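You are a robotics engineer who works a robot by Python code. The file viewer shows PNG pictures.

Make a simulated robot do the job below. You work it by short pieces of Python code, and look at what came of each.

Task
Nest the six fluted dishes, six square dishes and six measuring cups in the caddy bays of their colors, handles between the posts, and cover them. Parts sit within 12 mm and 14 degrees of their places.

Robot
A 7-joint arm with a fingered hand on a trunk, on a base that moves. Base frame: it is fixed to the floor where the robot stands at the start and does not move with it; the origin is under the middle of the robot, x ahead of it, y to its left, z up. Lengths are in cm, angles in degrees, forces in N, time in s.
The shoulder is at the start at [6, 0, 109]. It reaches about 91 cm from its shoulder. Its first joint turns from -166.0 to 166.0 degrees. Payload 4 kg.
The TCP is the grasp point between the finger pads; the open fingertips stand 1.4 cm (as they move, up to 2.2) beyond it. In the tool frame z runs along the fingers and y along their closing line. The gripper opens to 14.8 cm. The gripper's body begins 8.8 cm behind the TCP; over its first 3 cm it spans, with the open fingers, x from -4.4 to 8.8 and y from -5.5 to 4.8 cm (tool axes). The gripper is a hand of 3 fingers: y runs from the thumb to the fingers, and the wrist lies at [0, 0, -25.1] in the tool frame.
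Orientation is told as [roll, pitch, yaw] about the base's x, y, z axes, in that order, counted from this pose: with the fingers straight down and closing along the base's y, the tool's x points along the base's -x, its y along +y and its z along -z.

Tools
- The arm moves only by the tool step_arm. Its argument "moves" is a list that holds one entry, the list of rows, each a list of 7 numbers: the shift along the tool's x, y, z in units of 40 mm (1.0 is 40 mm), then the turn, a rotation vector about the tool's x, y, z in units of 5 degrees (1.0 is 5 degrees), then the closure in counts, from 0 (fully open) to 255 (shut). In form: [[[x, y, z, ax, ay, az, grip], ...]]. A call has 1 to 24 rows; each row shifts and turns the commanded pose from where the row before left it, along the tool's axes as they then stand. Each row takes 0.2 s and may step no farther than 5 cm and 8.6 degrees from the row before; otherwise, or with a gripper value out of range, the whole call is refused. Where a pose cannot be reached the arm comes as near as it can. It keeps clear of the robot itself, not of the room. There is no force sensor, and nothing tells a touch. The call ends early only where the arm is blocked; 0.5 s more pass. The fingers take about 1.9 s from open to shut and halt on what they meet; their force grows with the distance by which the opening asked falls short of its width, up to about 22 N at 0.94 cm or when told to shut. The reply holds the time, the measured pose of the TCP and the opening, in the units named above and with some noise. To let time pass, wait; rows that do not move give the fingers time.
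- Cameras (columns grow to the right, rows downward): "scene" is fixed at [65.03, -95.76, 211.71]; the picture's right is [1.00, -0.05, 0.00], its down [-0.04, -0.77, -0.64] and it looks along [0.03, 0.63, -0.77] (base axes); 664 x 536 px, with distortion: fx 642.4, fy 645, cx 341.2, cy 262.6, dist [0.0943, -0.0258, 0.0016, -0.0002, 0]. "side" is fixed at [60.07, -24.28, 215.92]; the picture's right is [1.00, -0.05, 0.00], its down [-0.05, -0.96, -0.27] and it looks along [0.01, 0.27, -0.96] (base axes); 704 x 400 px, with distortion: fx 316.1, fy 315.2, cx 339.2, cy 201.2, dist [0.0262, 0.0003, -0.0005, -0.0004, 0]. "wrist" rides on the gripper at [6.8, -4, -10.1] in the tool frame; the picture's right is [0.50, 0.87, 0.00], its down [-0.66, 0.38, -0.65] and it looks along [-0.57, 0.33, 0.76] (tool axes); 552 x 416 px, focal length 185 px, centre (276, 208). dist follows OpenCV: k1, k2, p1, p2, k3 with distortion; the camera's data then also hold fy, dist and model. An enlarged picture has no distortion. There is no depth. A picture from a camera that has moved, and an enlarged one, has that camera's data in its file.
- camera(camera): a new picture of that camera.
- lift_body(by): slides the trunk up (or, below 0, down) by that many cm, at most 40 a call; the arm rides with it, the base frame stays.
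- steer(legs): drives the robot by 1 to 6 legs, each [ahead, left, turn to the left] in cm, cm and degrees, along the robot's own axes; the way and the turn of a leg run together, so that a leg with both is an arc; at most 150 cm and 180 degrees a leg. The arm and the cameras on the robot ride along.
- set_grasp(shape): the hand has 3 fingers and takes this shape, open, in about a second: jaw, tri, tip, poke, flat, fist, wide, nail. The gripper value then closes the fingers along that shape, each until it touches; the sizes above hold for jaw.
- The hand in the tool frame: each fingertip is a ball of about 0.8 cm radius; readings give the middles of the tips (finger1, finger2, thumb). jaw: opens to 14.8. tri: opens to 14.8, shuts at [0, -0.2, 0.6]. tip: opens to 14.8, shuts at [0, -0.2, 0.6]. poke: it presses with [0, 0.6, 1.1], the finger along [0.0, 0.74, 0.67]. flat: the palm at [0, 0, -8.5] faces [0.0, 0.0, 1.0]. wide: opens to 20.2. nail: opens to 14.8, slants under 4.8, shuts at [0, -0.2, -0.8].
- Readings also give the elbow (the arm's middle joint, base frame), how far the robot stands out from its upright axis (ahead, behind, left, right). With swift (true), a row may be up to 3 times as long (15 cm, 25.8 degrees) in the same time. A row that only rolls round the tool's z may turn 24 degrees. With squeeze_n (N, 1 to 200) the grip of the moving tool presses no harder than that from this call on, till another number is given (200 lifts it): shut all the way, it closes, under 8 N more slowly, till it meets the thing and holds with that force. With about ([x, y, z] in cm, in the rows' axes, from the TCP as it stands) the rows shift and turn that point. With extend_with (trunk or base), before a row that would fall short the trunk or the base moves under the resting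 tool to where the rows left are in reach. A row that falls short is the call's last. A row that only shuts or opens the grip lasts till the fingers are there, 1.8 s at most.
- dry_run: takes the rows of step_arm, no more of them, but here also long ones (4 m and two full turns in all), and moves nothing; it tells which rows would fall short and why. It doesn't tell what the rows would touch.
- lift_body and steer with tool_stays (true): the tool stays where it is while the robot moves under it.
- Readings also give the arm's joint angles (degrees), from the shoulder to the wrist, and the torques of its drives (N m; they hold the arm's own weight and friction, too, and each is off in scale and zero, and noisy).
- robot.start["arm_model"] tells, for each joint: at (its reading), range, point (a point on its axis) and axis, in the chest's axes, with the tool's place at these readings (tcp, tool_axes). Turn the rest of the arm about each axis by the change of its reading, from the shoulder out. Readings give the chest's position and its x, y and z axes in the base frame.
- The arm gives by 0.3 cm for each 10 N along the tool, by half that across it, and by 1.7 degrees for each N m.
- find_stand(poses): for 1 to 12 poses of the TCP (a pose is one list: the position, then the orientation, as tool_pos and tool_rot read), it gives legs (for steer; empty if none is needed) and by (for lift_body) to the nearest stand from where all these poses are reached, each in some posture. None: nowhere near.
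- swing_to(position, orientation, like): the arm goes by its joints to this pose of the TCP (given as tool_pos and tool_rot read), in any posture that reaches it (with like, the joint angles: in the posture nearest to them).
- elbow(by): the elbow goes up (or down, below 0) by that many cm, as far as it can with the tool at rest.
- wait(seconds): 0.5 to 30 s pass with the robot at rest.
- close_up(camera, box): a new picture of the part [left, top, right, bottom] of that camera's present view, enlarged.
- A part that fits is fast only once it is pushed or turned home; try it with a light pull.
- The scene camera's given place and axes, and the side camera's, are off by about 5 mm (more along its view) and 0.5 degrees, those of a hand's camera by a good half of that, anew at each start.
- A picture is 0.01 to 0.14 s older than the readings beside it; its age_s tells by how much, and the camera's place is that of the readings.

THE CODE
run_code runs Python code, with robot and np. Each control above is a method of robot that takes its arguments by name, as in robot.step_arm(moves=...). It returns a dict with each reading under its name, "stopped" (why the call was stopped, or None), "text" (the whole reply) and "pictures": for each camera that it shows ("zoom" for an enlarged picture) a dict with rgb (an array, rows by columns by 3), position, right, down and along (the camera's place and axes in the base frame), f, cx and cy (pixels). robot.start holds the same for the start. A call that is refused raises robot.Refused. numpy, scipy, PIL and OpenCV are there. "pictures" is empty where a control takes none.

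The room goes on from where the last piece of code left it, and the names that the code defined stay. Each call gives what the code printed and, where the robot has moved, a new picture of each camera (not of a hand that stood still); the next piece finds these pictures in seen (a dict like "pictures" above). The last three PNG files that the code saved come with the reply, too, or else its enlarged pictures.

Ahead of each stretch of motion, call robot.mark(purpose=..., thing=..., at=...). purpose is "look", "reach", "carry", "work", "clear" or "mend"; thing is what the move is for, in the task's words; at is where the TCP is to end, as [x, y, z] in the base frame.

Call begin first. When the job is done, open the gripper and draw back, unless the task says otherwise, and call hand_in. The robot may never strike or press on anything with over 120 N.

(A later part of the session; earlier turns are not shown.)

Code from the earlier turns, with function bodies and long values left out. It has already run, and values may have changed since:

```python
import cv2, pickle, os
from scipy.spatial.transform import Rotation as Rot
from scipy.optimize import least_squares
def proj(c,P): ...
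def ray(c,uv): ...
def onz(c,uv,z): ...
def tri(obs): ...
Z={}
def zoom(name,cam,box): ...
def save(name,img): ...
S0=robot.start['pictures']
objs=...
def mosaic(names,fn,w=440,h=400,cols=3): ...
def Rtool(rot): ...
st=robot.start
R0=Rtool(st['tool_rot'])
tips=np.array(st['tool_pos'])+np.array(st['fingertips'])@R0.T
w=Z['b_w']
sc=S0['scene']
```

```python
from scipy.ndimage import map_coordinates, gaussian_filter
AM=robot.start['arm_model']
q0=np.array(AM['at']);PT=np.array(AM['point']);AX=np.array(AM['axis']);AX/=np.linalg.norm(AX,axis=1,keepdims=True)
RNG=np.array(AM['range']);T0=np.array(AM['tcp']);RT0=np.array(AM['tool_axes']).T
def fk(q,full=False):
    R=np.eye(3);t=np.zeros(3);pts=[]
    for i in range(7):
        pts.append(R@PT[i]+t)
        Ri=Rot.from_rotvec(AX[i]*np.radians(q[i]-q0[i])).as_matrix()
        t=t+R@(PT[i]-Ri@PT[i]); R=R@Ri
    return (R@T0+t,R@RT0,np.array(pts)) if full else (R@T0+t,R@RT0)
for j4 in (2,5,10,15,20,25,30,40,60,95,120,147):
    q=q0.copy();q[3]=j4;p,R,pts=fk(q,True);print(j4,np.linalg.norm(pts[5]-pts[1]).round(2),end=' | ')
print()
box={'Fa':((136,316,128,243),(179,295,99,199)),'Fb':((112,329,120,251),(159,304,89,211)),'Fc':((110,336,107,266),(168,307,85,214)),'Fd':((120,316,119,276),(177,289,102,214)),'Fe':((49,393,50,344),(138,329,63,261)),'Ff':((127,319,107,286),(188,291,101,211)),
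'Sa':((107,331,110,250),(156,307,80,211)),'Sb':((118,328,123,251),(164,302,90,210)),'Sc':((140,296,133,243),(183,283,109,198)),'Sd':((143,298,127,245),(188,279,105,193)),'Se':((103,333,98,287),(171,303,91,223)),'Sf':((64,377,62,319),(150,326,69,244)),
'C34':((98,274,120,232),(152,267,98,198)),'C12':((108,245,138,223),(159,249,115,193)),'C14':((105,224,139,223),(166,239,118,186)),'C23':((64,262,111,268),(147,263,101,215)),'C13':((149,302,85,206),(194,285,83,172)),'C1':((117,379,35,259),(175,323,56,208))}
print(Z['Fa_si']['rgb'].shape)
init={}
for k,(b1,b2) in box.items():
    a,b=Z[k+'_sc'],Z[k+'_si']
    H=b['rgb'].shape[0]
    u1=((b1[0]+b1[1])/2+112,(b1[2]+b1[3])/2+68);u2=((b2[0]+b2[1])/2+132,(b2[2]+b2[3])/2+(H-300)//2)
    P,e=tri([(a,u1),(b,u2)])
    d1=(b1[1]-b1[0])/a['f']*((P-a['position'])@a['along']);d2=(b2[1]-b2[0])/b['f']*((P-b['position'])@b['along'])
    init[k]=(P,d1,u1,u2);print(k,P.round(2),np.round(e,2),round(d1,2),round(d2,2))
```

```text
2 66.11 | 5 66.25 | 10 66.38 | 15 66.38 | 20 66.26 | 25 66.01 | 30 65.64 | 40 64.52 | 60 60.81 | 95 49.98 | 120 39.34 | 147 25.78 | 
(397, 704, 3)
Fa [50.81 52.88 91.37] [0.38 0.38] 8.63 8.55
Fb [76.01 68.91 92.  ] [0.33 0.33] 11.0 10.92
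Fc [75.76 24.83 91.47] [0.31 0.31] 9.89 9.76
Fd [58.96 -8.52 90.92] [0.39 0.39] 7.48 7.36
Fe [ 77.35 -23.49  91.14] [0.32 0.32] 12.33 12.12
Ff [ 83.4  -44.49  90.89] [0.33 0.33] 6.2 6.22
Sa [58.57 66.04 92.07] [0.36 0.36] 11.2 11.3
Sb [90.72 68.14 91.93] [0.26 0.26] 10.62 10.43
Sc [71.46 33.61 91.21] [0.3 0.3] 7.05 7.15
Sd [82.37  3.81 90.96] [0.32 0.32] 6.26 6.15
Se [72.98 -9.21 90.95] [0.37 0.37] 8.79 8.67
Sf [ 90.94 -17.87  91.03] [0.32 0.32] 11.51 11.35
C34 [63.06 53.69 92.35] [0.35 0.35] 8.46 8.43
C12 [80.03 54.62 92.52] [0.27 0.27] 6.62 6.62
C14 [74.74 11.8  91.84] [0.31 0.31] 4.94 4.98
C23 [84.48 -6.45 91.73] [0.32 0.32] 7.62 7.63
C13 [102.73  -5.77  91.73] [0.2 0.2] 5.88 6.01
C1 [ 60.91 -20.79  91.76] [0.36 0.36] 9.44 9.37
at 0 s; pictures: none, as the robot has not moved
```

```python
def rad(kind,m,th):
    # m: x,y,z,r,yaw,shape
    if kind=='S':
        n=m[5];t=th-m[4]
        return m[3]/(np.abs(np.cos(t))**n+np.abs(np.sin(t))**n)**(1/n)
    return m[3]+0*th
def curve(kind,m,N=96):
    th=np.linspace(0,2*np.pi,N,endpoint=False);r=rad(kind,m,th)
    return np.stack([m[0]+r*np.cos(th),m[1]+r*np.sin(th),m[2]+0*th],1),th
def track(c,kind,m,win=0.35,N=120,wid=0.22,thr=None,skip=None):
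    P,th=curve(kind,m,N);uv=proj(c,P)-0.5
    s=c['f']/((P.mean(0)-c['position'])@c['along'])
    tg=np.roll(uv,-1,0)-np.roll(uv,1,0);tg/=np.linalg.norm(tg,axis=1,keepdims=True);nr=np.stack([tg[:,1],-tg[:,0]],1)
    im=c['rgb'].astype(np.float32)
    if kind=='F': g=-np.log(im[...,2]*0.5+im[...,1]*0.5+8)
    elif kind=='S': g=-np.log(im[...,0]*0.6+im[...,1]*0.4+8)
    else: g=np.log(im[...,0]*0.6+im[...,1]*0.8+8)
    g=gaussian_filter(g,max(0.6,wid*s/4))
    ts=np.arange(-win*s,win*s+.01,0.25);off=max(1.5,wid*s*1.0)
    def samp(o):
        xy=uv[:,None,:]+(ts+o)[None,:,None]*nr[:,None,:]
        return sum(map_coordinates(g,[xy[...,1]+k*tg[:,None,1],xy[...,0]+k*tg[:,None,0]],order=1,mode='nearest') for k in (-1,0,1))/3
    c0=samp(0);l=c0-samp(-off);r=c0-samp(off);sc=np.minimum(l,r)*0.7+0.15*(l+r)
    j=sc.argmax(1);best=sc.max(1);H,W=g.shape
    out=uv+ts[j][:,None]*nr
    if thr is None: thr={'F':0.12,'S':0.12,'C':0.03}[kind]
    ok=(best>thr)&(j>0)&(j<len(ts)-1)&(out[:,0]>3)&(out[:,0]<W-3)&(out[:,1]>3)&(out[:,1]<H-3)
    if skip is not None: ok&=~skip(th,out)
    return out[ok]+0.5
def rimres(c,kind,m,uv):
    Q=onz(c,uv,m[2]);d=Q[:,:2]-m[:2];th=np.arctan2(d[:,1],d[:,0])
    return np.hypot(d[:,0],d[:,1])-rad(kind,m,th)
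def fit1(c,kind,m,free,wins=(0.6,0.35,0.25),**kw):
    m=np.array(m,float)
    for win in wins:
        uv=track(c,kind,m,win,**kw)
        if len(uv)<8: return m,uv,9
        def f(p):
            mm=m.copy();mm[free]=p;return rimres(c,kind,mm,uv)
        s=least_squares(f,m[free],loss='cauchy',f_scale=0.08);m[free]=s.x
    r=f(s.x);keep=np.abs(r)<0.2
    return m,uv[keep],np.sqrt(np.mean(r[keep]**2))
def draw(c,items,pts=None):
    im=c['rgb'].copy()
    for P in items:
        uv=proj(c,P)-0.5;cv2.polylines(im,[(uv*16).astype(np.int32)],True,(0,255,0),1,cv2.LINE_AA,4)
    if pts is not None:
        for p in pts: cv2.circle(im,(int(p[0]),int(p[1])),1,(255,255,0),-1)
    return im
sq={'Sa':(5.3,2),'Sb':(4.3,45),'Sc':(3.3,6),'Sd':(2.8,9),'Se':(3.8,-20),'Sf':(4.8,18)}
M={};OBS=[];ims={}
for k in objs:
    P,d,u1,u2=init[k];kind=k[0]
    for n,u in (('_sc',u1),('_si',u2)):
        c=Z[k+n];Q=onz(c,u,P[2])[0]
        m=[Q[0],Q[1],P[2],d/2-0.12,0,4.5]
        if kind=='S': m[3]=sq[k][0];m[4]=np.radians(sq[k][1])
        m,uv,e=fit1(c,kind,m,[0,1,3,4,5] if kind=='S' else [0,1,3])
        print(k+n,m.round(2),round(np.degrees(m[4]),1),len(uv),round(e,3))
        OBS.append((k,'scene' if n=='_sc' else 'side',c,uv));M[k]=m
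        ims[k+n]=draw(c,[curve(kind,m)[0]],uv)
mosaic([ims[k+'_sc'] for k in objs if k[0]=='S'],'mS'); mosaic([ims[k+'_sc'] for k in objs if k[0]=='C'],'mC');mosaic([ims[k+'_si'] for k in objs if k[0]=='C'],'mC2',h=300)
```

```text
Fa_sc [50.41 52.85 91.37  4.2   0.    4.5 ] 0.0 118 0.069
Fa_si [51.17 52.85 91.37  4.16  0.    4.5 ] 0.0 108 0.065
Fb_sc [75.68 68.83 92.    5.37  0.    4.5 ] 0.0 113 0.062
Fb_si [76.31 68.98 92.    5.34  0.    4.5 ] 0.0 102 0.061
Fc_sc [75.41 24.8  91.47  4.79  0.    4.5 ] 0.0 114 0.063
Fc_si [76.03 24.91 91.47  4.78  0.    4.5 ] 0.0 90 0.061
Fd_sc [58.58 -8.61 90.92  3.58  0.    4.5 ] 0.0 112 0.063
Fd_si [59.3  -8.52 90.92  3.56  0.    4.5 ] 0.0 118 0.054
Fe_sc [ 77.02 -23.44  91.14   5.98   0.     4.5 ] 0.0 116 0.071
Fe_si [ 77.68 -23.38  91.14   5.96   0.     4.5 ] 0.0 116 0.06
Ff_sc [ 83.05 -44.62  90.89   2.96   0.     4.5 ] 0.0 114 0.065
Ff_si [ 83.71 -44.29  90.89   2.96   0.     4.5 ] 0.0 116 0.047
Sa_sc [5.820e+01 6.605e+01 9.207e+01 5.450e+00 4.000e-02 3.870e+00] 2.1 120 0.018
Sa_si [5.891e+01 6.614e+01 9.207e+01 5.430e+00 4.000e-02 3.900e+00] 2.2 120 0.016
Sb_sc [90.44 68.12 91.93  4.34  0.74  4.  ] 42.7 120 0.011
Sb_si [91.   68.27 91.93  4.32  0.74  4.01] 42.4 120 0.012
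Sc_sc [71.14 33.59 91.21  3.27  0.1   3.85] 5.5 120 0.026
Sc_si [71.77 33.69 91.21  3.26  0.1   3.73] 5.8 108 0.028
Sd_sc [82.09  3.74 90.96  2.7   0.21  3.92] 11.8 120 0.022
Sd_si [82.71  3.83 90.96  2.7   0.2   3.78] 11.4 86 0.028
Se_sc [72.64 -9.22 90.95  3.81 -0.41  4.04] -23.4 120 0.037
Se_si [73.3  -9.18 90.95  3.87 -0.39  3.73] -22.1 106 0.022
Sf_sc [ 90.6  -17.79  91.03   4.92   0.27   3.93] 15.7 120 0.011
Sf_si [ 91.22 -17.81  91.03   4.92   0.27   3.85] 15.5 99 0.016
C34_sc [62.7  53.65 92.35  4.13  0.    4.5 ] 0.0 119 0.017
C34_si [63.4  53.65 92.35  4.11  0.    4.5 ] 0.0 115 0.02
C12_sc [79.74 54.43 92.52  3.23  0.    4.5 ] 0.0 120 0.028
C12_si [80.33 54.64 92.52  3.22  0.    4.5 ] 0.0 118 0.02
C14_sc [74.4  11.68 91.84  2.36  0.    4.5 ] 0.0 117 0.029
C14_si [75.04 11.78 91.84  2.36  0.    4.5 ] 0.0 117 0.035
C23_sc [84.15 -6.51 91.73  3.7   0.    4.5 ] 0.0 118 0.018
C23_si [84.76 -6.5  91.73  3.69  0.    4.5 ] 0.0 119 0.024
C13_sc [102.51  -5.82  91.73   2.81   0.     4.5 ] 0.0 120 0.015
C13_si [103.07  -5.68  91.73   2.8    0.     4.5 ] 0.0 119 0.018
C1_sc [ 60.52 -20.79  91.76   4.6    0.     4.5 ] 0.0 120 0.014
C1_si [ 61.23 -20.76  91.76   4.57   0.     4.5 ] 0.0 120 0.02
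at 0 s; pictures: mS.png, mC.png, mC2.png
```

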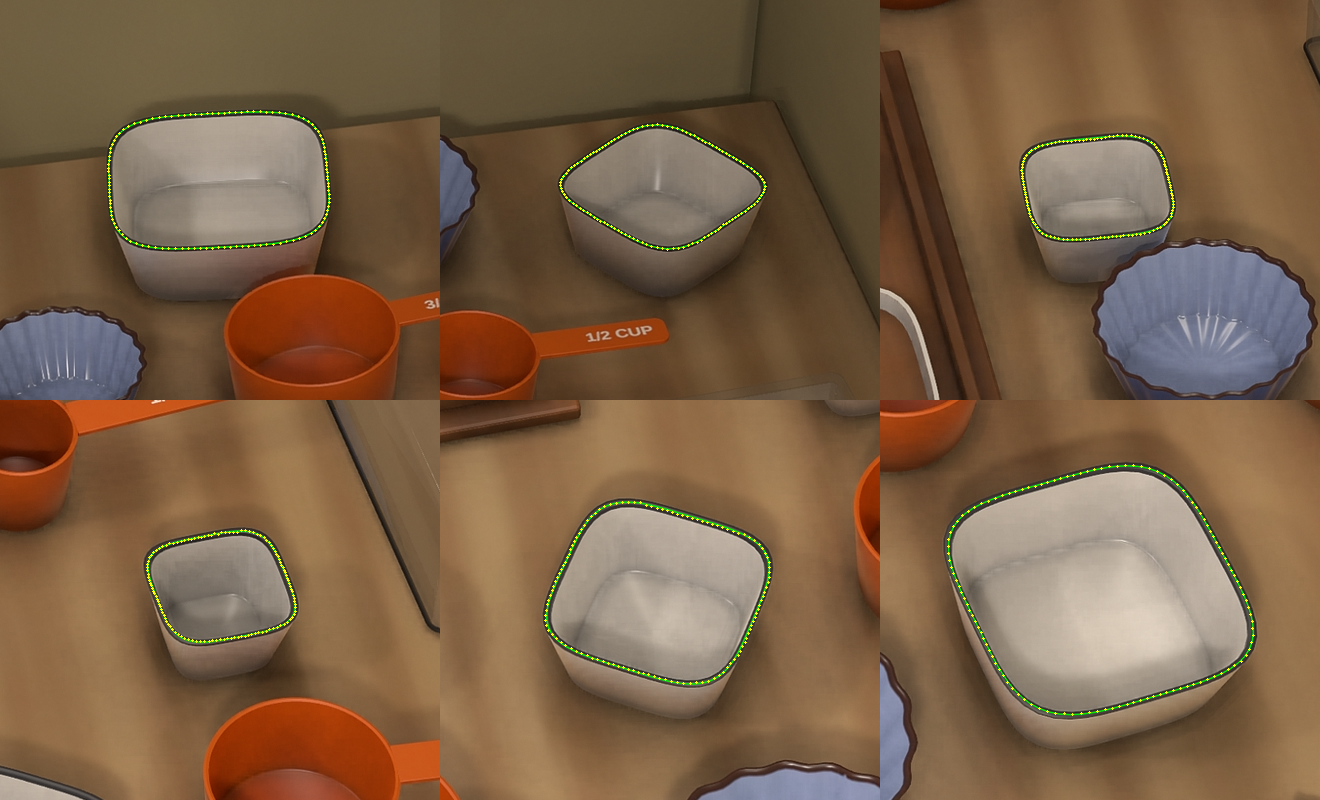

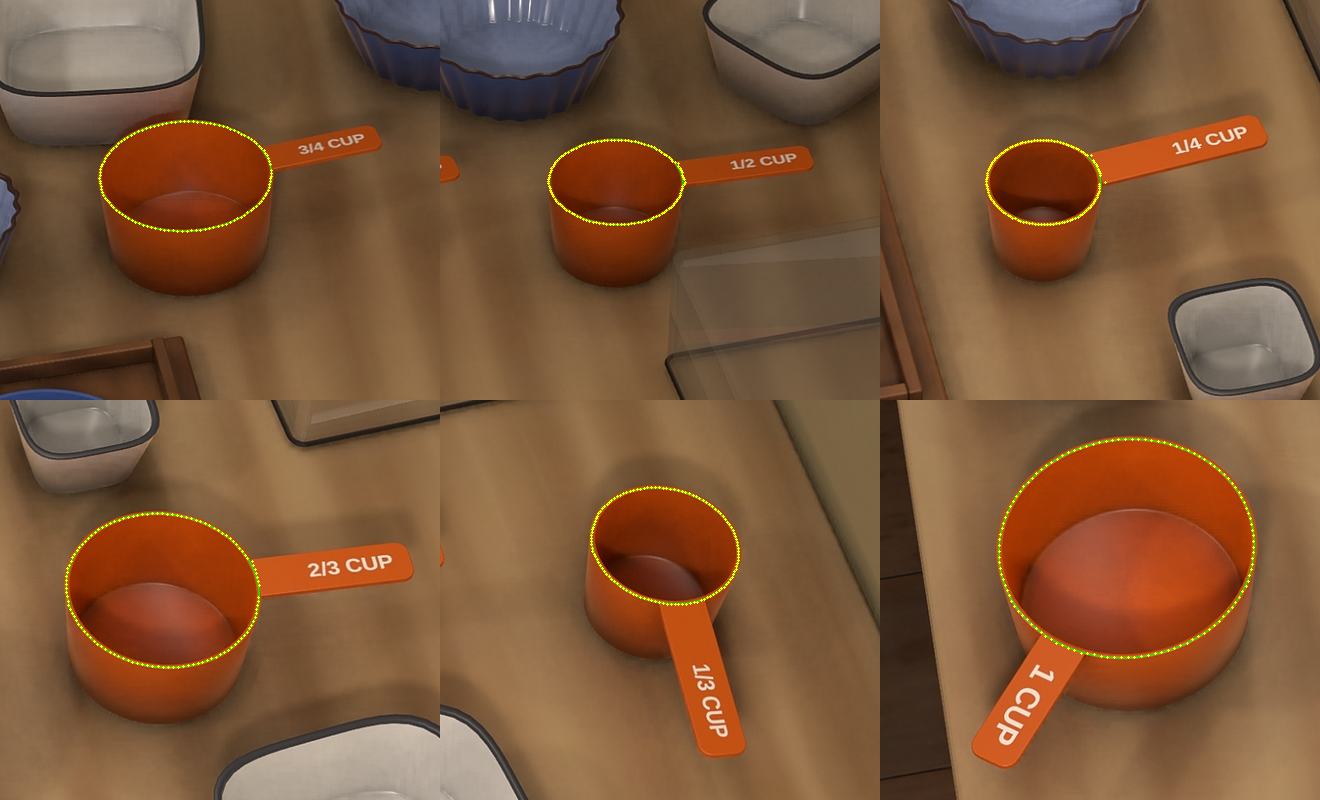

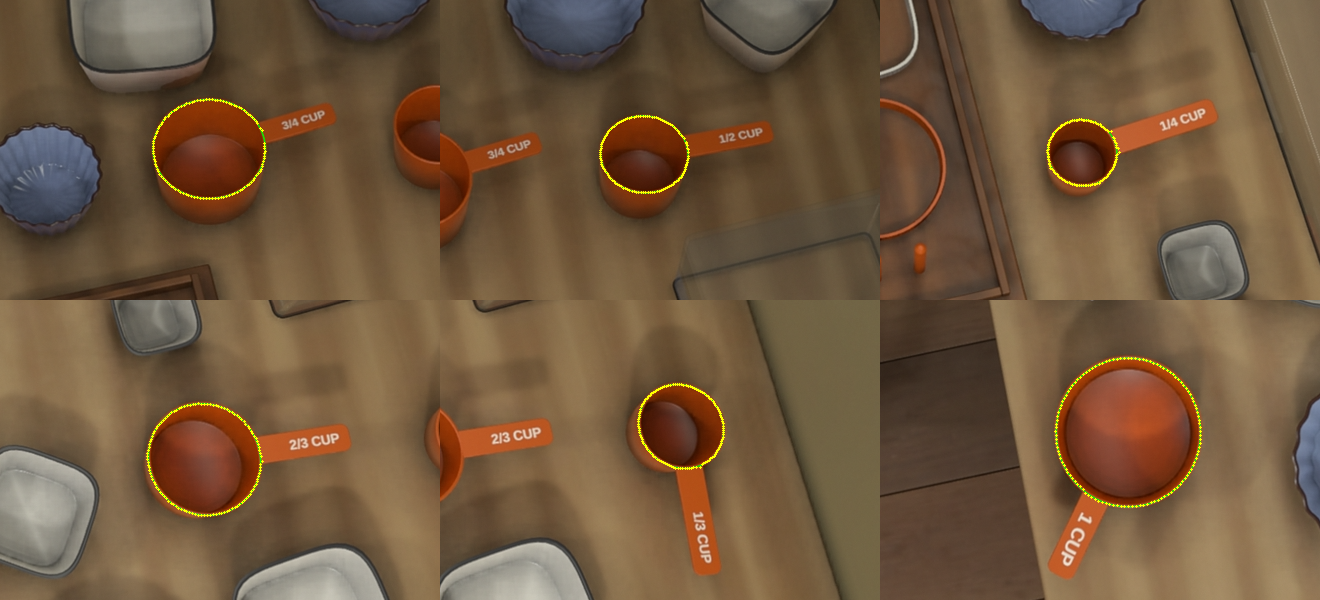

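```python
np.set_printoptions(suppress=True,linewidth=160)
CAL={'scene':np.zeros(6),'side':np.zeros(6),'wrist':np.zeros(6)}
def corr(c,name,cal=None,nuis=None):
    p=(CAL[name] if cal is None else cal)
    if nuis is not None: p=p+nuis
    B=np.stack([c['right'],c['down'],c['along']],1)
    U,_,Vt=np.linalg.svd(B);B=U@Vt
    B2=B@Rot.from_rotvec(np.radians(p[3:])).as_matrix()
    d=dict(c);d['position']=np.array(c['position'])+B@p[:3];d['right'],d['down'],d['along']=B2.T
    return d
def shot(cam,P,view=None,margin=1.25,minw=None):
    # enlarged picture round the points P
    base=corr(view if view is not None else S0[cam],cam)
    if ((P-base['position'])@base['along']).min()<1: return None
    uv=proj(base,P);H,W=base['rgb'].shape[:2]
    lo=uv.min(0);hi=uv.max(0);cc=(lo+hi)/2
    if cc[0]<0 or cc[0]>W or cc[1]<0 or cc[1]>H: return None
    s=max((hi[0]-lo[0])*margin/W,(hi[1]-lo[1])*margin/H,1/6.);s=min(s,1)
    x0=np.clip(cc[0]-s*W/2,0,W-s*W);y0=np.clip(cc[1]-s*H/2,0,H-s*H)
    return robot.close_up(camera=cam,box=[int(x0),int(y0),int(x0+s*W),int(y0+s*H)])['pictures']['zoom']
wv=robot.camera(camera='wrist')['pictures']['wrist']
ims={};WO=[]
for k in objs:
    m=M[k].copy();m[0]-=0.35;m[2]-=0.5;m[1]+=0.3
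    c=shot('wrist',curve(k[0],m)[0],wv,1.5)
    if c is None: continue
    m2,uv,e=fit1(c,k[0],m,[0,1],wins=(0.9,0.5,0.3))
    print(k,(m2-M[k])[:3].round(2),len(uv),round(e,3));ims[k]=cv2.resize(draw(c,[curve(k[0],m2)[0]],uv),(331,250));WO.append((k,'wrist',c,uv))
mosaic(list(ims.values()),'mW',w=331,h=250,cols=4);print(list(ims))
```

```text
Fa [-1.35  0.62 -0.5 ] 111 0.063
Fb [-1.93  0.4  -0.5 ] 119 0.072
Fc [-0.85  0.84 -0.5 ] 111 0.072
Fd [-0.83 -0.07 -0.5 ] 6 9
Fe [ 0.48 -0.38 -0.5 ] 68 0.08
Sa [-1.74  0.36 -0.5 ] 120 0.073
Sb [-2.05  0.47 -0.5 ] 120 0.06
Sc [-0.93  0.78 -0.5 ] 120 0.027
Sd [-0.25  0.59 -0.5 ] 120 0.052
Se [ 1.44  0.09 -0.5 ] 23 0.067
Sf [ 0.67 -0.13 -0.5 ] 52 0.052
C34 [-1.42  0.71 -0.5 ] 119 0.029
C12 [-1.76  0.64 -0.5 ] 119 0.038
C14 [-0.57  0.74 -0.5 ] 120 0.022
C23 [-0.1   0.01 -0.5 ] 10 0.123
C13 [-1.66  6.43 -0.5 ] 14 0.066
C1 [-0.02 -0.09 -0.5 ] 77 0.09
['Fa', 'Fb', 'Fc', 'Fd', 'Fe', 'Sa', 'Sb', 'Sc', 'Sd', 'Se', 'Sf', 'C34', 'C12', 'C14', 'C23', 'C13', 'C1']
at 0 s; pictures: mW.png
```

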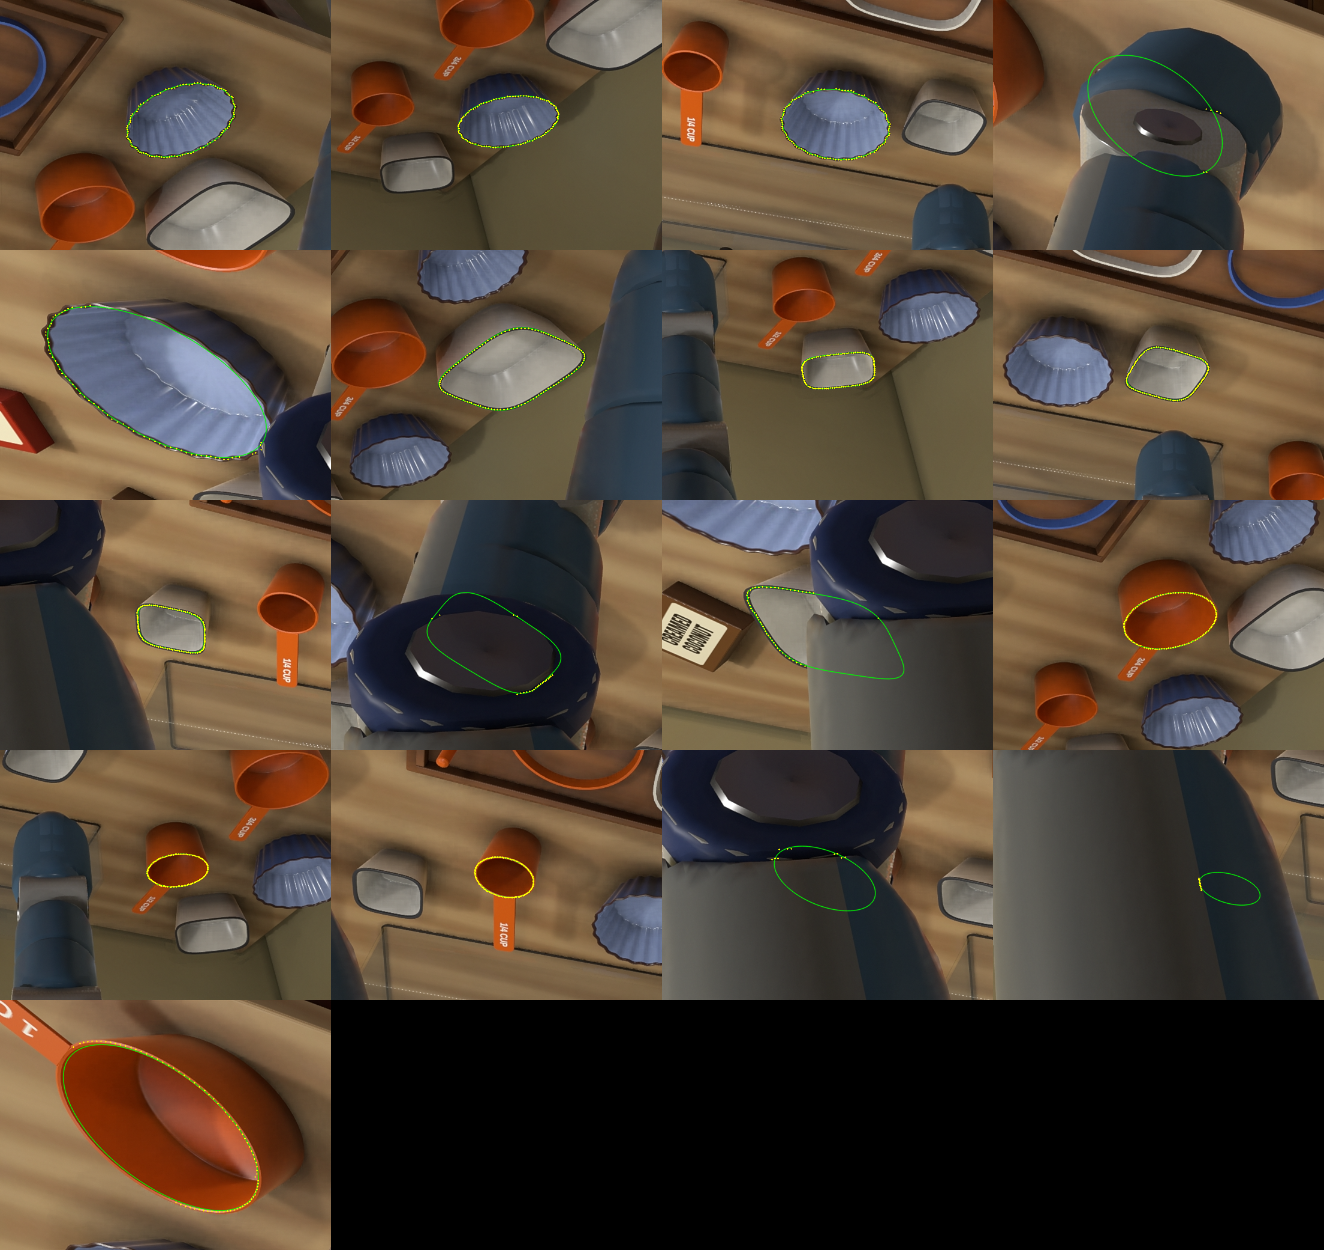

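```python
print(np.std([o[2]['position'] for o in WO],0),np.std([o[2]['along'] for o in WO],0))
def avgpose(cs):
    p=np.mean([c['position'] for c in cs],0);B=np.mean([np.stack([c['right'],c['down'],c['along']],1) for c in cs],0)
    U,_,Vt=np.linalg.svd(B);B=U@Vt
    for c in cs: c['position']=p;c['right'],c['down'],c['along']=B.T
avgpose([o[2] for o in WO])
OBS+= [o for o in WO if o[0] in ('Fa','Fb','Fc','Fe','Sa','Sb','Sc','Sd','C34','C12','C14','C1')]
from scipy.sparse import lil_matrix
def BA(OBS,M,verbose=True,zsig=0.15):
    keys=sorted({o[0] for o in OBS});idx={k:21+5*i for i,k in enumerate(keys)}
    x0=np.concatenate([CAL['scene'],CAL['side'],CAL['wrist'],[np.mean([M[k][2] for k in keys if k[0]==kk and k in objs]) for kk in 'FSC']]+[M[k][:5] for k in keys])
    ci={'scene':0,'side':6,'wrist':12}
    sig=np.array([.4,.4,.8,.35,.35,.35]*2+[.25,.25,.4,.25,.25,.25])
    def f(x):
        out=[x[:18]/sig]
        for k in keys:
            out.append([(x[idx[k]+2]-x[18+'FSC'.index(k[0])])/zsig if k in objs else 0, 0 if k[0]=='S' else x[idx[k]+4]])
        for k,cn,c,uv in OBS:
            m=np.append(x[idx[k]:idx[k]+5],4.0)
            r=rimres(corr(c,cn,x[ci[cn]:ci[cn]+6]),k[0],m,uv)
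            r=np.sign(r)*np.sqrt(2*0.1**2*(np.sqrt(1+(r/0.1)**2)-1))
            out.append(r/0.03/np.sqrt(len(uv)/3))
        return np.concatenate(out)
    n=18+2*len(keys)+sum(len(o[3]) for o in OBS);J=lil_matrix((n,len(x0)),dtype=int)
    for i in range(18):J[i,i]=1
    r=18
    for k in keys: J[r:r+2,idx[k]:idx[k]+5]=1;J[r,18:21]=1;r+=2
    for k,cn,c,uv in OBS:
        J[r:r+len(uv),idx[k]:idx[k]+5]=1;J[r:r+len(uv),ci[cn]:ci[cn]+6]=1;r+=len(uv)
    from scipy.optimize._numdiff import approx_derivative,group_columns
    Jc=J.tocsr();grp=group_columns(Jc);x=x0.copy()
    for it in range(8):
        r0=f(x);Jn=approx_derivative(f,x,method='2-point',abs_step=1e-4,sparsity=(Jc,grp));Hh=(Jn.T@Jn).toarray()+1e-6*np.eye(len(x))
        dx=-np.linalg.solve(Hh,Jn.T@r0);x+=dx
        if np.abs(dx).max()<2e-3:break
    sd=np.sqrt(np.diag(np.linalg.inv(Hh)))
    for cn in ci: CAL[cn]=x[ci[cn]:ci[cn]+6].copy()
    for k in keys: M[k]=np.append(x[idx[k]:idx[k]+5],4.0)
    if verbose:
        for cn in ci: print(cn,CAL[cn].round(2),sd[ci[cn]:ci[cn]+6].round(2))
        print('z',x[18:21].round(2),'cost',(f(x)**2).sum().round(1),len(OBS))
        for k in keys: print(k,M[k][:4].round(2),np.degrees(M[k][4]).round(1),sd[idx[k]:idx[k]+3].round(2))
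BA(OBS,M)
```

```text
[0. 0. 0.] [0. 0. 0.]
scene [ 0.13 -0.33  0.78 -0.02 -0.1  -0.05] [0.29 0.25 0.6  0.06 0.11 0.13]
side [-0.29 -0.08 -0.11  0.12 -0.25 -0.05] [0.26 0.23 0.45 0.09 0.11 0.15]
wrist [-0.19 -0.02  0.04 -0.1   0.05  0.42] [0.23 0.22 0.32 0.07 0.11 0.12]
z [90.93 90.94 91.64] cost 277.8 48
C1 [ 60.47 -20.4   91.84   4.58] 0.0 [0.25 0.24 0.37]
C12 [79.61 55.79 91.57  3.25] 0.0 [0.37 0.39 0.38]
C13 [102.34  -5.22  91.53   2.8 ] 0.0 [0.39 0.27 0.38]
C14 [74.27 12.34 91.48  2.36] 0.0 [0.3  0.26 0.38]
C23 [83.99 -6.09 91.72  3.69] 0.0 [0.32 0.25 0.38]
C34 [62.51 54.6  91.71  4.14] 0.0 [0.33 0.38 0.38]
Fa [50.2  53.72 90.81  4.2 ] 0.0 [0.31 0.38 0.39]
Fb [75.52 70.3  91.02  5.4 ] 0.0 [0.39 0.45 0.39]
Fc [75.27 25.58 90.98  4.8 ] 0.0 [0.32 0.29 0.38]
Fd [58.51 -8.15 90.85  3.56] 0.0 [0.25 0.23 0.38]
Fe [ 76.91 -23.02  91.23   5.95] 0.0 [0.29 0.26 0.38]
Ff [ 83.01 -43.95  90.67   2.96] 0.0 [0.31 0.31 0.39]
Sa [57.96 67.42 91.14  5.47] 2.3 [0.35 0.44 0.39]
Sb [90.34 69.58 90.94  4.36] 42.6 [0.43 0.45 0.39]
Sc [70.98 34.33 90.77  3.26] 5.7 [0.32 0.31 0.38]
Sd [81.95  4.3  90.73  2.69] 11.7 [0.32 0.25 0.38]
Se [72.53 -8.77 90.91  3.82] -22.7 [0.28 0.24 0.38]
Sf [ 90.43 -17.39  91.12   4.89] 15.7 [0.34 0.26 0.38]
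at 0 s; pictures: none, as the robot has not moved
```

```python
def C(n,cam=None):
    if cam is None: cam='scene' if n.endswith('_sc') else 'side' if n.endswith('_si') else 'wrist'
    return corr(Z[n],cam)
a,b,w=C('cad_sc'),C('cad_si'),C('cad_w')
pts={'FL':[(a,(141,58)),(b,(237,42)),(w,(506,233))],'FR':[(a,(345,28)),(b,(359,18))],'NR':[(a,(471,462)),(b,(443,347))],'NL':[(a,(232,503)),(b,(311,379)),(w,(30,83))],
'p1':[(a,(314,381)),(b,(357,323)),(w,(56,203))],'p2':[(a,(360,373)),(b,(382,317)),(w,(55,232))],
'bF':[(a,(261,110)),(b,(312,85)),(w,(395,277))],'bS':[(a,(290,226)),(b,(334,179)),(w,(279,243))],'bC':[(a,(320,345)),(b,(355.5,268)),(w,(157,208))]}
CP={}
for k,o in pts.items():
    P,e=tri(o);CP[k]=P; print(k,P.round(2),np.round(e,2))
for n,P in (('r1',CP['bC']+[0.5,-3,0]),('r2',CP['bS']),('r3',CP['bF']+[0,1,0])):
    PP=P+np.array([[-8,-8,0],[8,8,0],[8,-8,0],[-8,8,0]])
    Z[n+'_sc']=shot('scene',PP,margin=1.1);Z[n+'_si']=shot('side',PP,margin=1.1);Z[n+'_w']=shot('wrist',PP,wv,margin=1.0)
def side_by(names,fn,sc=1):
    ims=[Z[n]['rgb'] if isinstance(n,str) else n for n in names];h=max(i.shape[0] for i in ims)
    im=np.concatenate([np.pad(i,((0,h-i.shape[0]),(0,0),(0,0))) for i in ims],1)
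    if sc!=1: im=cv2.resize(im,None,fx=sc,fy=sc,interpolation=cv2.INTER_CUBIC)
    save(fn,im)
side_by(['r1_sc','r1_w'],'r1');side_by(['r2_sc','r2_w'],'r2');side_by(['r3_sc','r3_w'],'r3')
```

```text
FL [45.89 44.57 87.67] [0.17 0.1  0.24]
FR [62.05 46.91 88.33] [0.04 0.04]
NR [70.01  2.76 87.64] [0.09 0.09]
NL [53.9  -0.39 88.07] [0.04 0.03 0.06]
p1 [59.69  4.91 93.96] [0.17 0.15 0.11]
p2 [62.69  5.49 93.93] [0.2  0.17 0.11]
bF [55.51 37.57 88.44] [0.03 0.05 0.04]
bS [57.73 24.66 88.57] [0.13 0.06 0.11]
bC [59.83 12.75 88.72] [0.15 0.13 0.28]
at 0 s; pictures: r1.png, r2.png, r3.png
```

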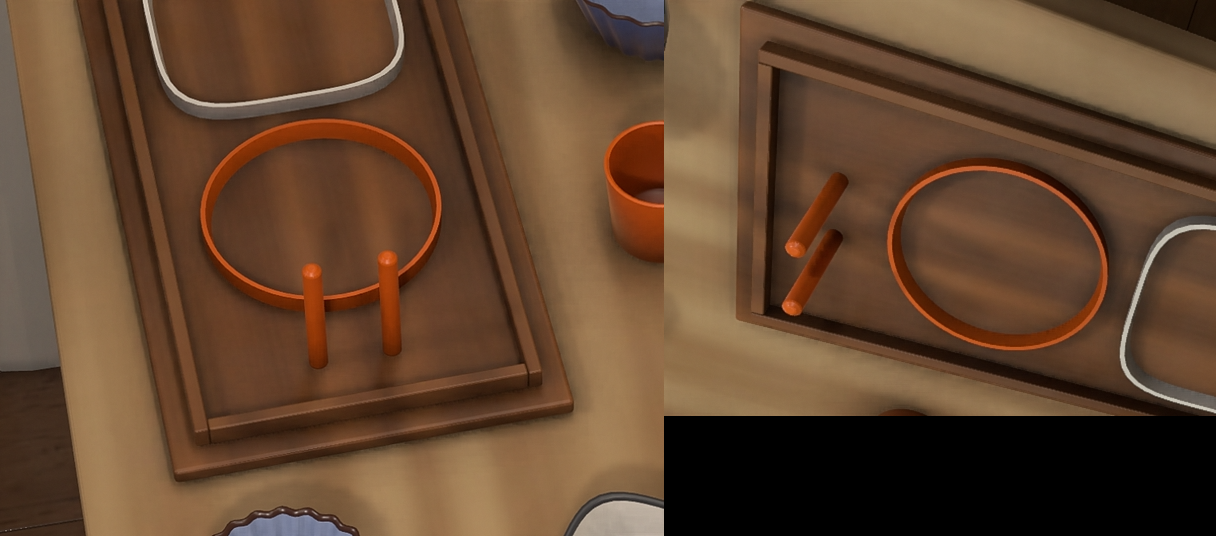

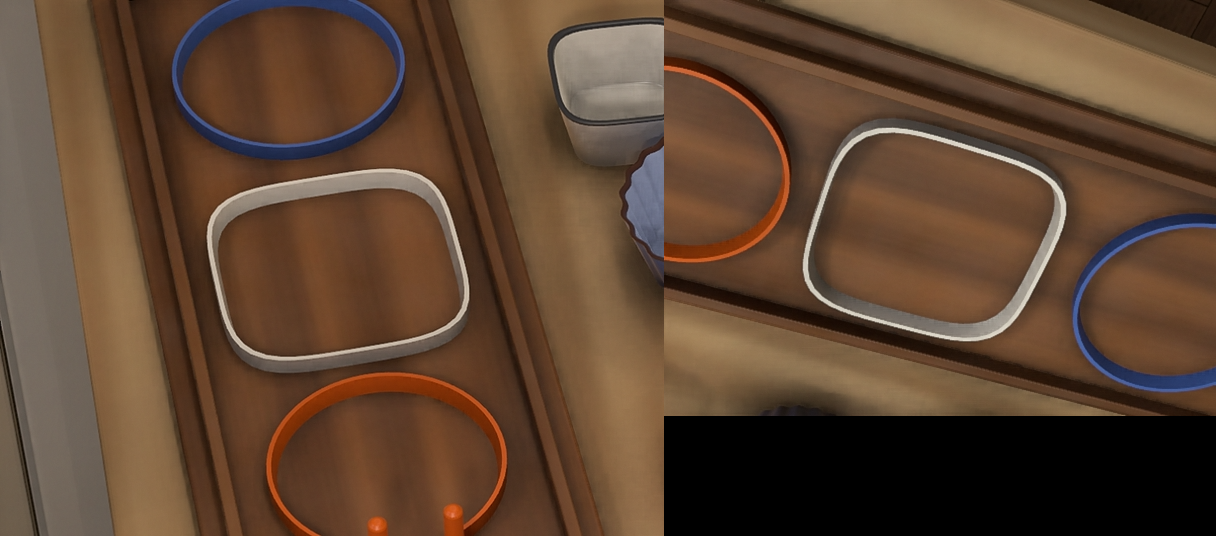

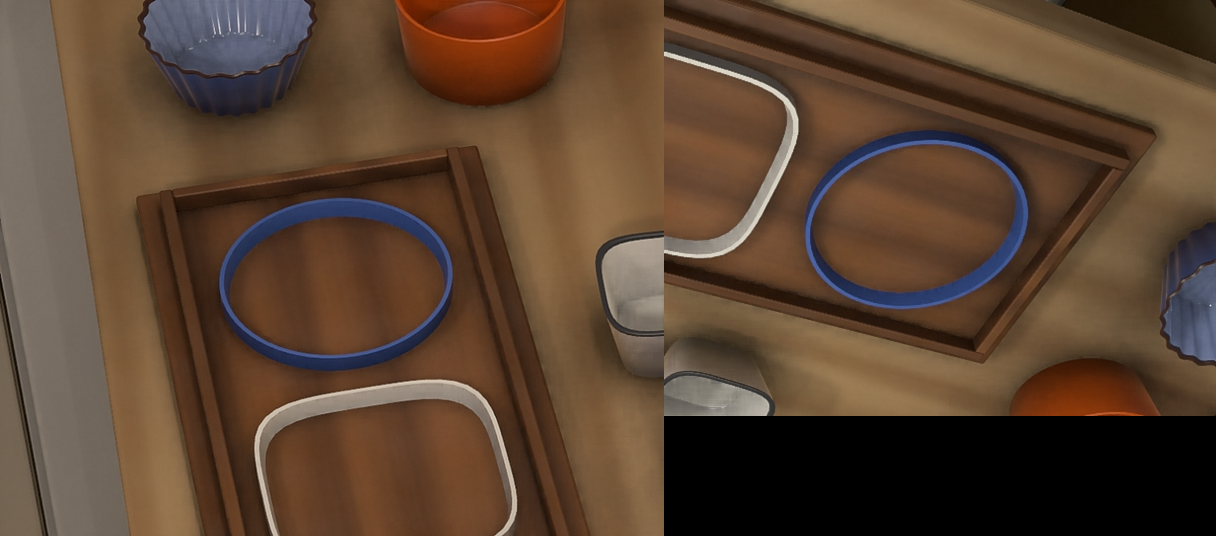

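```python
def trackring(c,kind,m,**kw):
    d=dict(c);im=c['rgb'].astype(np.float32)
    g={'F':im[...,2],'S':im.mean(2),'C':im[...,0]*0.6+im[...,1]*0.6}[kind]
    # invert so that the dark-ridge tracker can be used
    inv=np.clip(3000/(g+8)-8,0,None)
    d['rgb']=np.stack([inv]*3,-1) if kind!='C' else c['rgb']
    return d
ims=[]
for k,n,P,r in (('Cr','r1',CP['bC'],4.8),('Sr','r2',CP['bS'],5.2),('Fr','r3',CP['bF'],5.1)):
    for suf,cn in (('_sc','scene'),('_si','side'),('_w','wrist')):
        c=C(n+suf);m=[P[0],P[1],88.9,r,np.radians(10) if k[0]=='S' else 0,4.0]
        m,uv,e=fit1(trackring(c,k[0],m),k[0],m,[0,1,3,4] if k[0]=='S' else [0,1,3],wins=(0.7,0.4,0.25),thr=0.04)
        print(k,cn,m.round(2),np.degrees(m[4]).round(1),len(uv),round(e,3));M[k]=m;OBS.append((k,cn,Z[n+suf],uv))
        ims.append(cv2.resize(draw(c,[curve(k[0],m)[0]],uv),(440,340)))
mosaic(ims,'rings',h=340)
BA(OBS,M)
```

```text
Cr scene [59.9  12.81 88.9   4.97  0.    4.  ] 0.0 115 0.008
Cr side [59.91 12.77 88.9   4.98  0.    4.  ] 0.0 120 0.012
Cr wrist [59.95 12.75 88.9   4.99  0.    4.  ] 0.0 120 0.009
Sr scene [57.79 24.57 88.9   5.37  0.18  4.  ] 10.1 120 0.014
Sr side [57.79 24.55 88.9   5.38  0.18  4.  ] 10.2 120 0.017
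Sr wrist [57.81 24.55 88.9   5.38  0.18  4.  ] 10.3 120 0.014
Fr scene [55.48 37.34 88.9   5.27  0.    4.  ] 0.0 120 0.013
Fr side [55.48 37.32 88.9   5.28  0.    4.  ] 0.0 120 0.017
Fr wrist [55.49 37.33 88.9   5.28  0.    4.  ] 0.0 120 0.013
scene [ 0.13 -0.34  0.76 -0.03 -0.1  -0.04] [0.29 0.25 0.59 0.06 0.1  0.13]
side [-0.3  -0.12 -0.1   0.1  -0.24 -0.05] [0.25 0.23 0.45 0.08 0.1  0.15]
wrist [-0.21 -0.03  0.05 -0.1   0.05  0.42] [0.22 0.21 0.32 0.07 0.11 0.12]
z [90.93 90.94 91.64] cost 284.0 57
C1 [ 60.47 -20.41  91.84   4.58] 0.0 [0.25 0.24 0.37]
C12 [79.6  55.75 91.57  3.25] 0.0 [0.37 0.39 0.38]
C13 [102.34  -5.24  91.53   2.8 ] 0.0 [0.38 0.27 0.38]
C14 [74.27 12.31 91.48  2.36] 0.0 [0.3  0.25 0.38]
C23 [83.99 -6.1  91.72  3.69] 0.0 [0.32 0.25 0.38]
C34 [62.51 54.56 91.72  4.14] 0.0 [0.33 0.38 0.38]
Cr [59.91 12.73 88.97  4.97] 0.0 [0.27 0.25 0.38]
Fa [50.21 53.68 90.82  4.2 ] 0.0 [0.31 0.38 0.38]
Fb [75.52 70.25 91.03  5.4 ] 0.0 [0.38 0.45 0.39]
Fc [75.26 25.55 90.98  4.8 ] 0.0 [0.32 0.28 0.38]
Fd [58.51 -8.16 90.85  3.56] 0.0 [0.25 0.23 0.38]
Fe [ 76.91 -23.03  91.23   5.95] 0.0 [0.29 0.26 0.38]
Ff [ 83.01 -43.96  90.68   2.96] 0.0 [0.31 0.31 0.38]
Fr [55.48 37.29 88.92  5.28] 0.0 [0.29 0.31 0.39]
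Sa [57.96 67.37 91.15  5.47] 2.3 [0.34 0.43 0.39]
Sb [90.34 69.53 90.95  4.36] 42.6 [0.42 0.45 0.39]
Sc [70.97 34.3  90.78  3.26] 5.7 [0.32 0.31 0.38]
Sd [81.94  4.28 90.73  2.69] 11.7 [0.32 0.25 0.38]
Se [72.53 -8.79 90.91  3.82] -22.7 [0.28 0.24 0.38]
Sf [ 90.43 -17.41  91.12   4.89] 15.7 [0.33 0.26 0.38]
Sr [57.79 24.52 88.93  5.37] 10.2 [0.28 0.27 0.39]
at 0 s; pictures: rings.png
```

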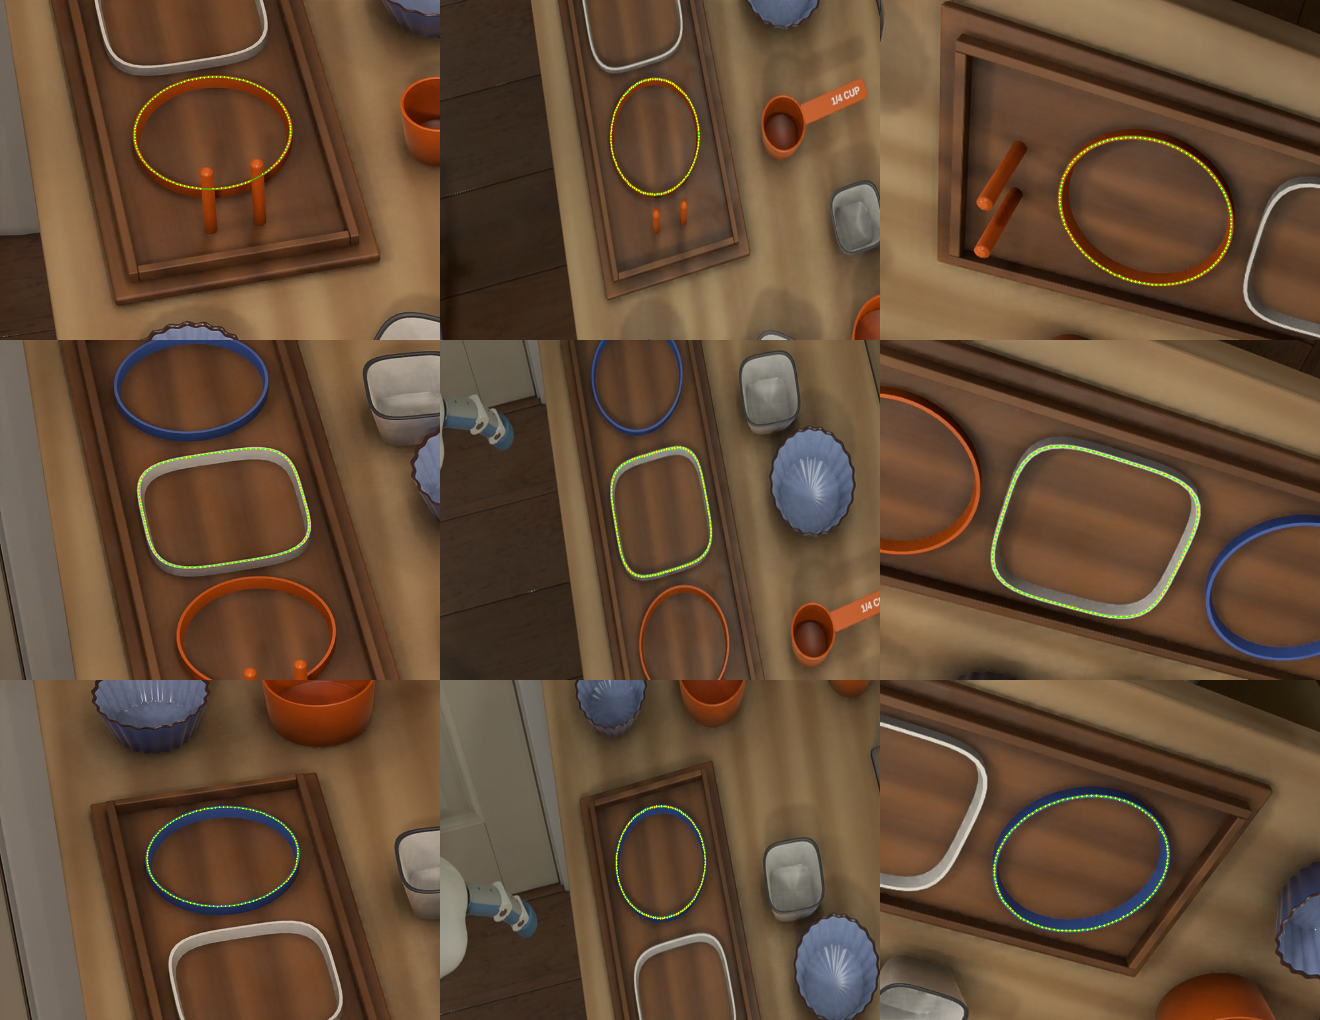

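```python
a,b,w=C('lid_sc'),C('lid_si'),C('lid_w')
pts={'lFL':[(a,(141,119)),(b,(243,72)),(w,(439,174))],'lFR':[(a,(306,89)),(b,(347,46))],'lNR':[(a,(498,455)),(b,(451,335)),(w,(76,183))],'lNL':[(a,(308,494)),(b,(343,364)),(w,(70,109))],
'hF0':[(a,(294,176)),(b,(342,146)),(w,(288,232))],'hN0':[(a,(336,259)),(b,(367,213)),(w,(205,219))],'hmid':[(a,(320,183)),(b,(360,170)),(w,(243,255))],'tFL':[(a,(151,66)),(b,(256,45))]}
for k,o in pts.items():
    P,e=tri(o);CP[k]=P; print(k,P.round(2),np.round(e,2))
a,w=C('r1_sc'),C('r1_w')
pts={'p1':[(a,(312,271)),(w,(131,248))],'p2':[(a,(387.5,258)),(w,(127,307))],'p1b':[(a,(318,362)),(w,(176,180))],'p2b':[(a,(392,349)),(w,(170,236))],
'NL':[(a,(176,475)),(w,(79,7))],'NR':[(a,(573,403)),(w,(72,319))],'rimNL':[(a,(196,432)),(w,(95,50))]}
for k,o in pts.items():
    P,e=tri(o);CP[k]=P; print(k,P.round(2),np.round(e,2))
# cup handle tips (middle of the end) in scene tiles and side tiles
ht={'C34':((379,137),(332,113)),'C12':((371,157),(332,133)),'C14':((384,128),(335,112)),'C23':((411,160),(349,136)),'C13':((283,355),(268,274)),'C1':((109,361),(180,275))}
HD={}
for k,(u1,u2) in ht.items():
    o=[(C(k+'_sc'),(u1[0]+112,u1[1]+68)),(C(k+'_si'),(u2[0]+132,u2[1]+48))];P,e=tri(o);d=P-M[k][:3]
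    Q=np.mean([onz(c,u,M[k][2])[0] for c,u in o],0)-M[k][:3];HD[k]=np.degrees(np.arctan2(Q[1],Q[0]))
    print(k,d.round(2),np.round(e,2),np.hypot(*d[:2]).round(2),HD[k].round(1))
# bottoms: overlay guesses
def ov(k,zb,rb,n='_sc'):
    m=M[k].copy();m2=m.copy();m2[2]=zb;m2[3]=rb
    return draw(C(k+n),[curve(k[0],m2)[0]])
mosaic([ov('C1',87,4.4),ov('C34',87,3.95),ov('C14',87,2.15),ov('Fb',87,4.2),ov('Fa',87,3.0),ov('Fe',87,4.8),ov('Sa',87,4.8),ov('Sb',87,3.7),ov('Sd',87,2.0)],'bot')
```

```text
lFL [81.65 47.7  87.2 ] [0.06 0.07 0.03]
lFR [96.82 50.81 87.53] [0.12 0.12]
lNR [105.82   7.29  87.62] [0.07 0.08 0.03]
lNL [90.9   4.07 87.69] [0.11 0.13 0.03]
hF0 [92.66 32.23 94.1 ] [0.02 0.03 0.01]
hN0 [94.8  22.54 94.08] [0.05 0.07 0.06]
hmid [93.69 27.36 97.69] [0.08 0.24 0.19]
tFL [82.66 48.73 92.45] [0.32 0.32]
p1 [59.72  4.98 93.95] [0.03 0.03]
p2 [62.76  5.51 93.97] [0.02 0.02]
p1b [59.7   5.01 88.17] [0. 0.]
p2b [62.75  5.52 88.21] [0.01 0.01]
NL [53.97 -0.42 87.98] [0.03 0.03]
NR [70.08  2.46 88.07] [0. 0.]
rimNL [54.81  0.81 89.14] [0.01 0.01]
C34 [ 9.34  2.55 -0.03] [0.09 0.09] 9.68 15.1
C12 [9.56 1.07 0.32] [0.01 0.01] 9.62 8.2
C14 [9.32 2.31 0.33] [0.04 0.04] 9.61 15.0
C23 [ 9.73  1.05 -0.1 ] [0.02 0.02] 9.78 5.9
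C13 [ 0.38 -9.67 -0.08] [0.02 0.02] 9.68 -87.9
C1 [-4.77 -8.42 -0.01] [0.05 0.05] 9.68 -119.5
at 0 s; pictures: bot.png
```

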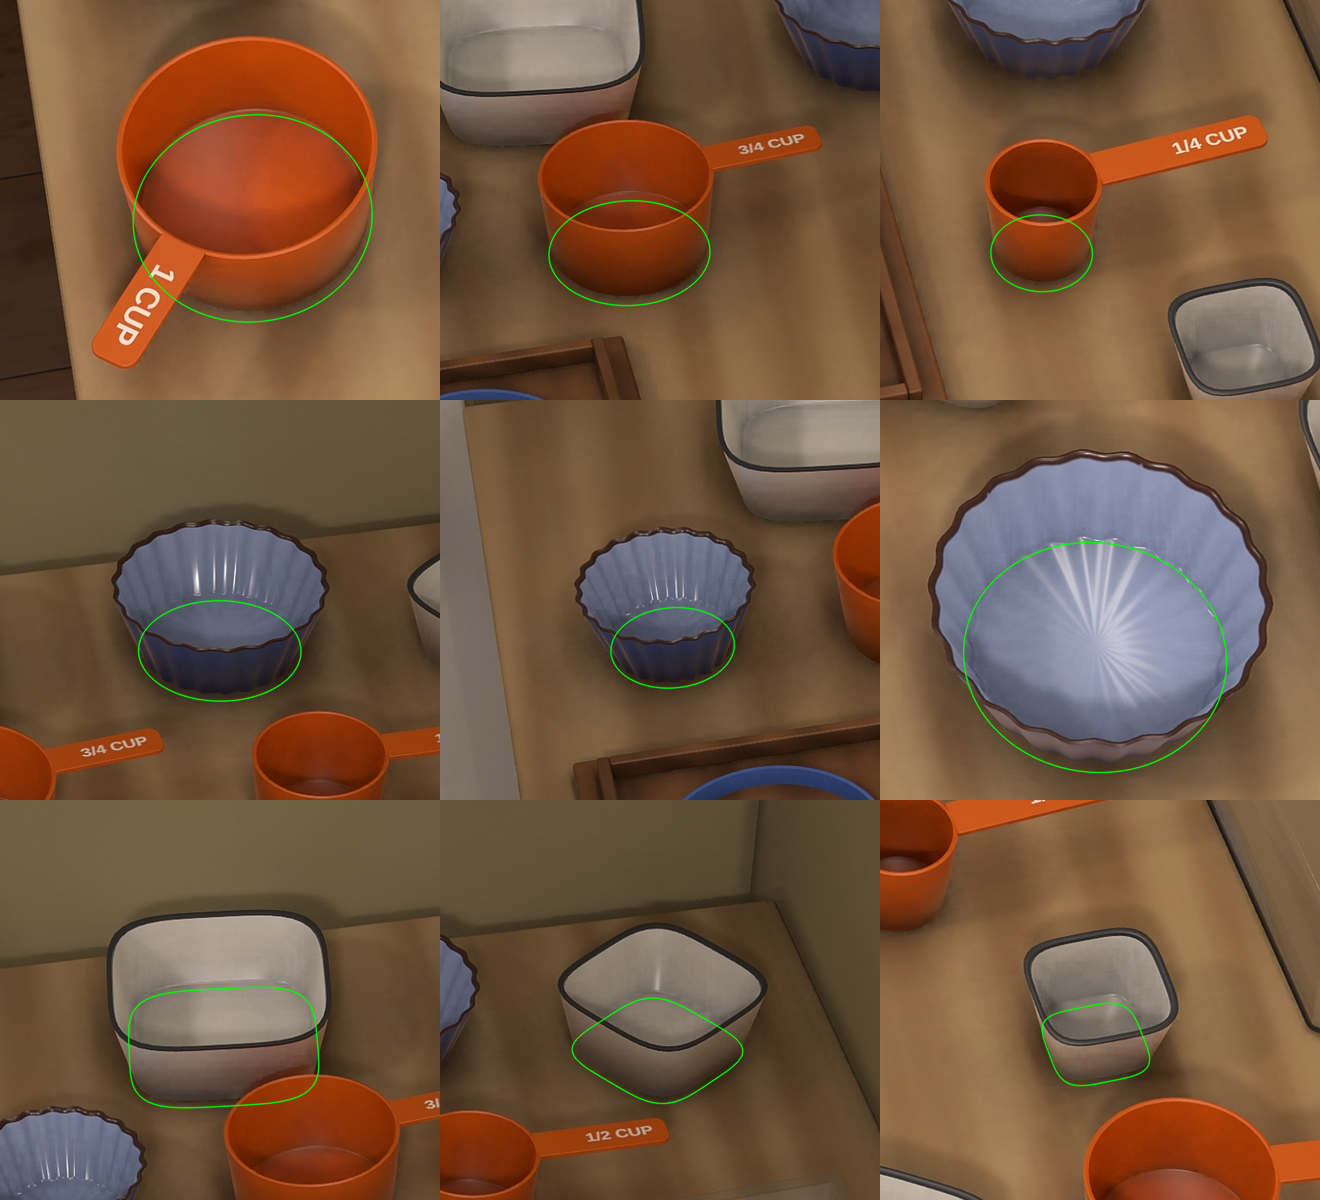

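```python
def rows_between(p0,R0,p1,R1,g):
    return list(R0.T@(np.array(p1)-p0)/4)+list(np.degrees(Rot.from_matrix(R0.T@R1).as_rotvec())/5)+[g]
p=np.array(st['tool_pos']);R=Rtool(st['tool_rot'])
for d in (63,64,65,65.5,66,66.3):
    r=robot.dry_run(moves=[[rows_between(p,R,[6+d,0,85],Rtool([0,0,0]),0)]]);print(d,r['text'])
zoom('d_sc','scene',[0,200,200,380]); zoom('d_si','side',[100,170,300,300]); zoom('wall_si','side',[140,0,420,160])
# cabinet edge
def plane(c,u1,u2):
    n=np.cross(ray(c,u1)[0],ray(c,u2)[0]);n/=np.linalg.norm(n);return n,n@c['position']
n1,d1=plane(corr(S0['scene'],'scene'),(535,0),(663,178));n2,d2=plane(corr(S0['side'],'side'),(459,0),(612,398))
print('cab',np.linalg.solve([n1,n2,[0,1,0]],[d1,d2,0]))
```

```text
63 every row is in reach
fingertips at the last pose, as now bent (base frame): [[61.9, 4.2, 84.4], [76.1, 4.3, 84.3], [69.0, -8.0, 84.3]]
64 every row is in reach
fingertips at the last pose, as now bent (base frame): [[62.9, 4.2, 84.4], [77.1, 4.3, 84.3], [70.0, -8.0, 84.3]]
65 every row is in reach
fingertips at the last pose, as now bent (base frame): [[63.9, 4.2, 84.4], [78.1, 4.3, 84.3], [71.0, -8.0, 84.3]]
65.5 every row is in reach
fingertips at the last pose, as now bent (base frame): [[64.4, 4.2, 84.4], [78.6, 4.3, 84.3], [71.5, -8.0, 84.3]]
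66 every row is in reach
fingertips at the last pose, as now bent (base frame): [[64.9, 4.2, 84.4], [79.1, 4.3, 84.3], [72.0, -8.0, 84.3]]
66.3 every row is in reach
fingertips at the last pose, as now bent (base frame): [[65.2, 4.2, 84.4], [79.4, 4.3, 84.3], [72.3, -8.0, 84.3]]
cab [ 82.63933463   0.         177.15098941]
at 0 s; pictures: scene, wrist, side, 087_zoom.png, 088_zoom.png, 089_zoom.png
```

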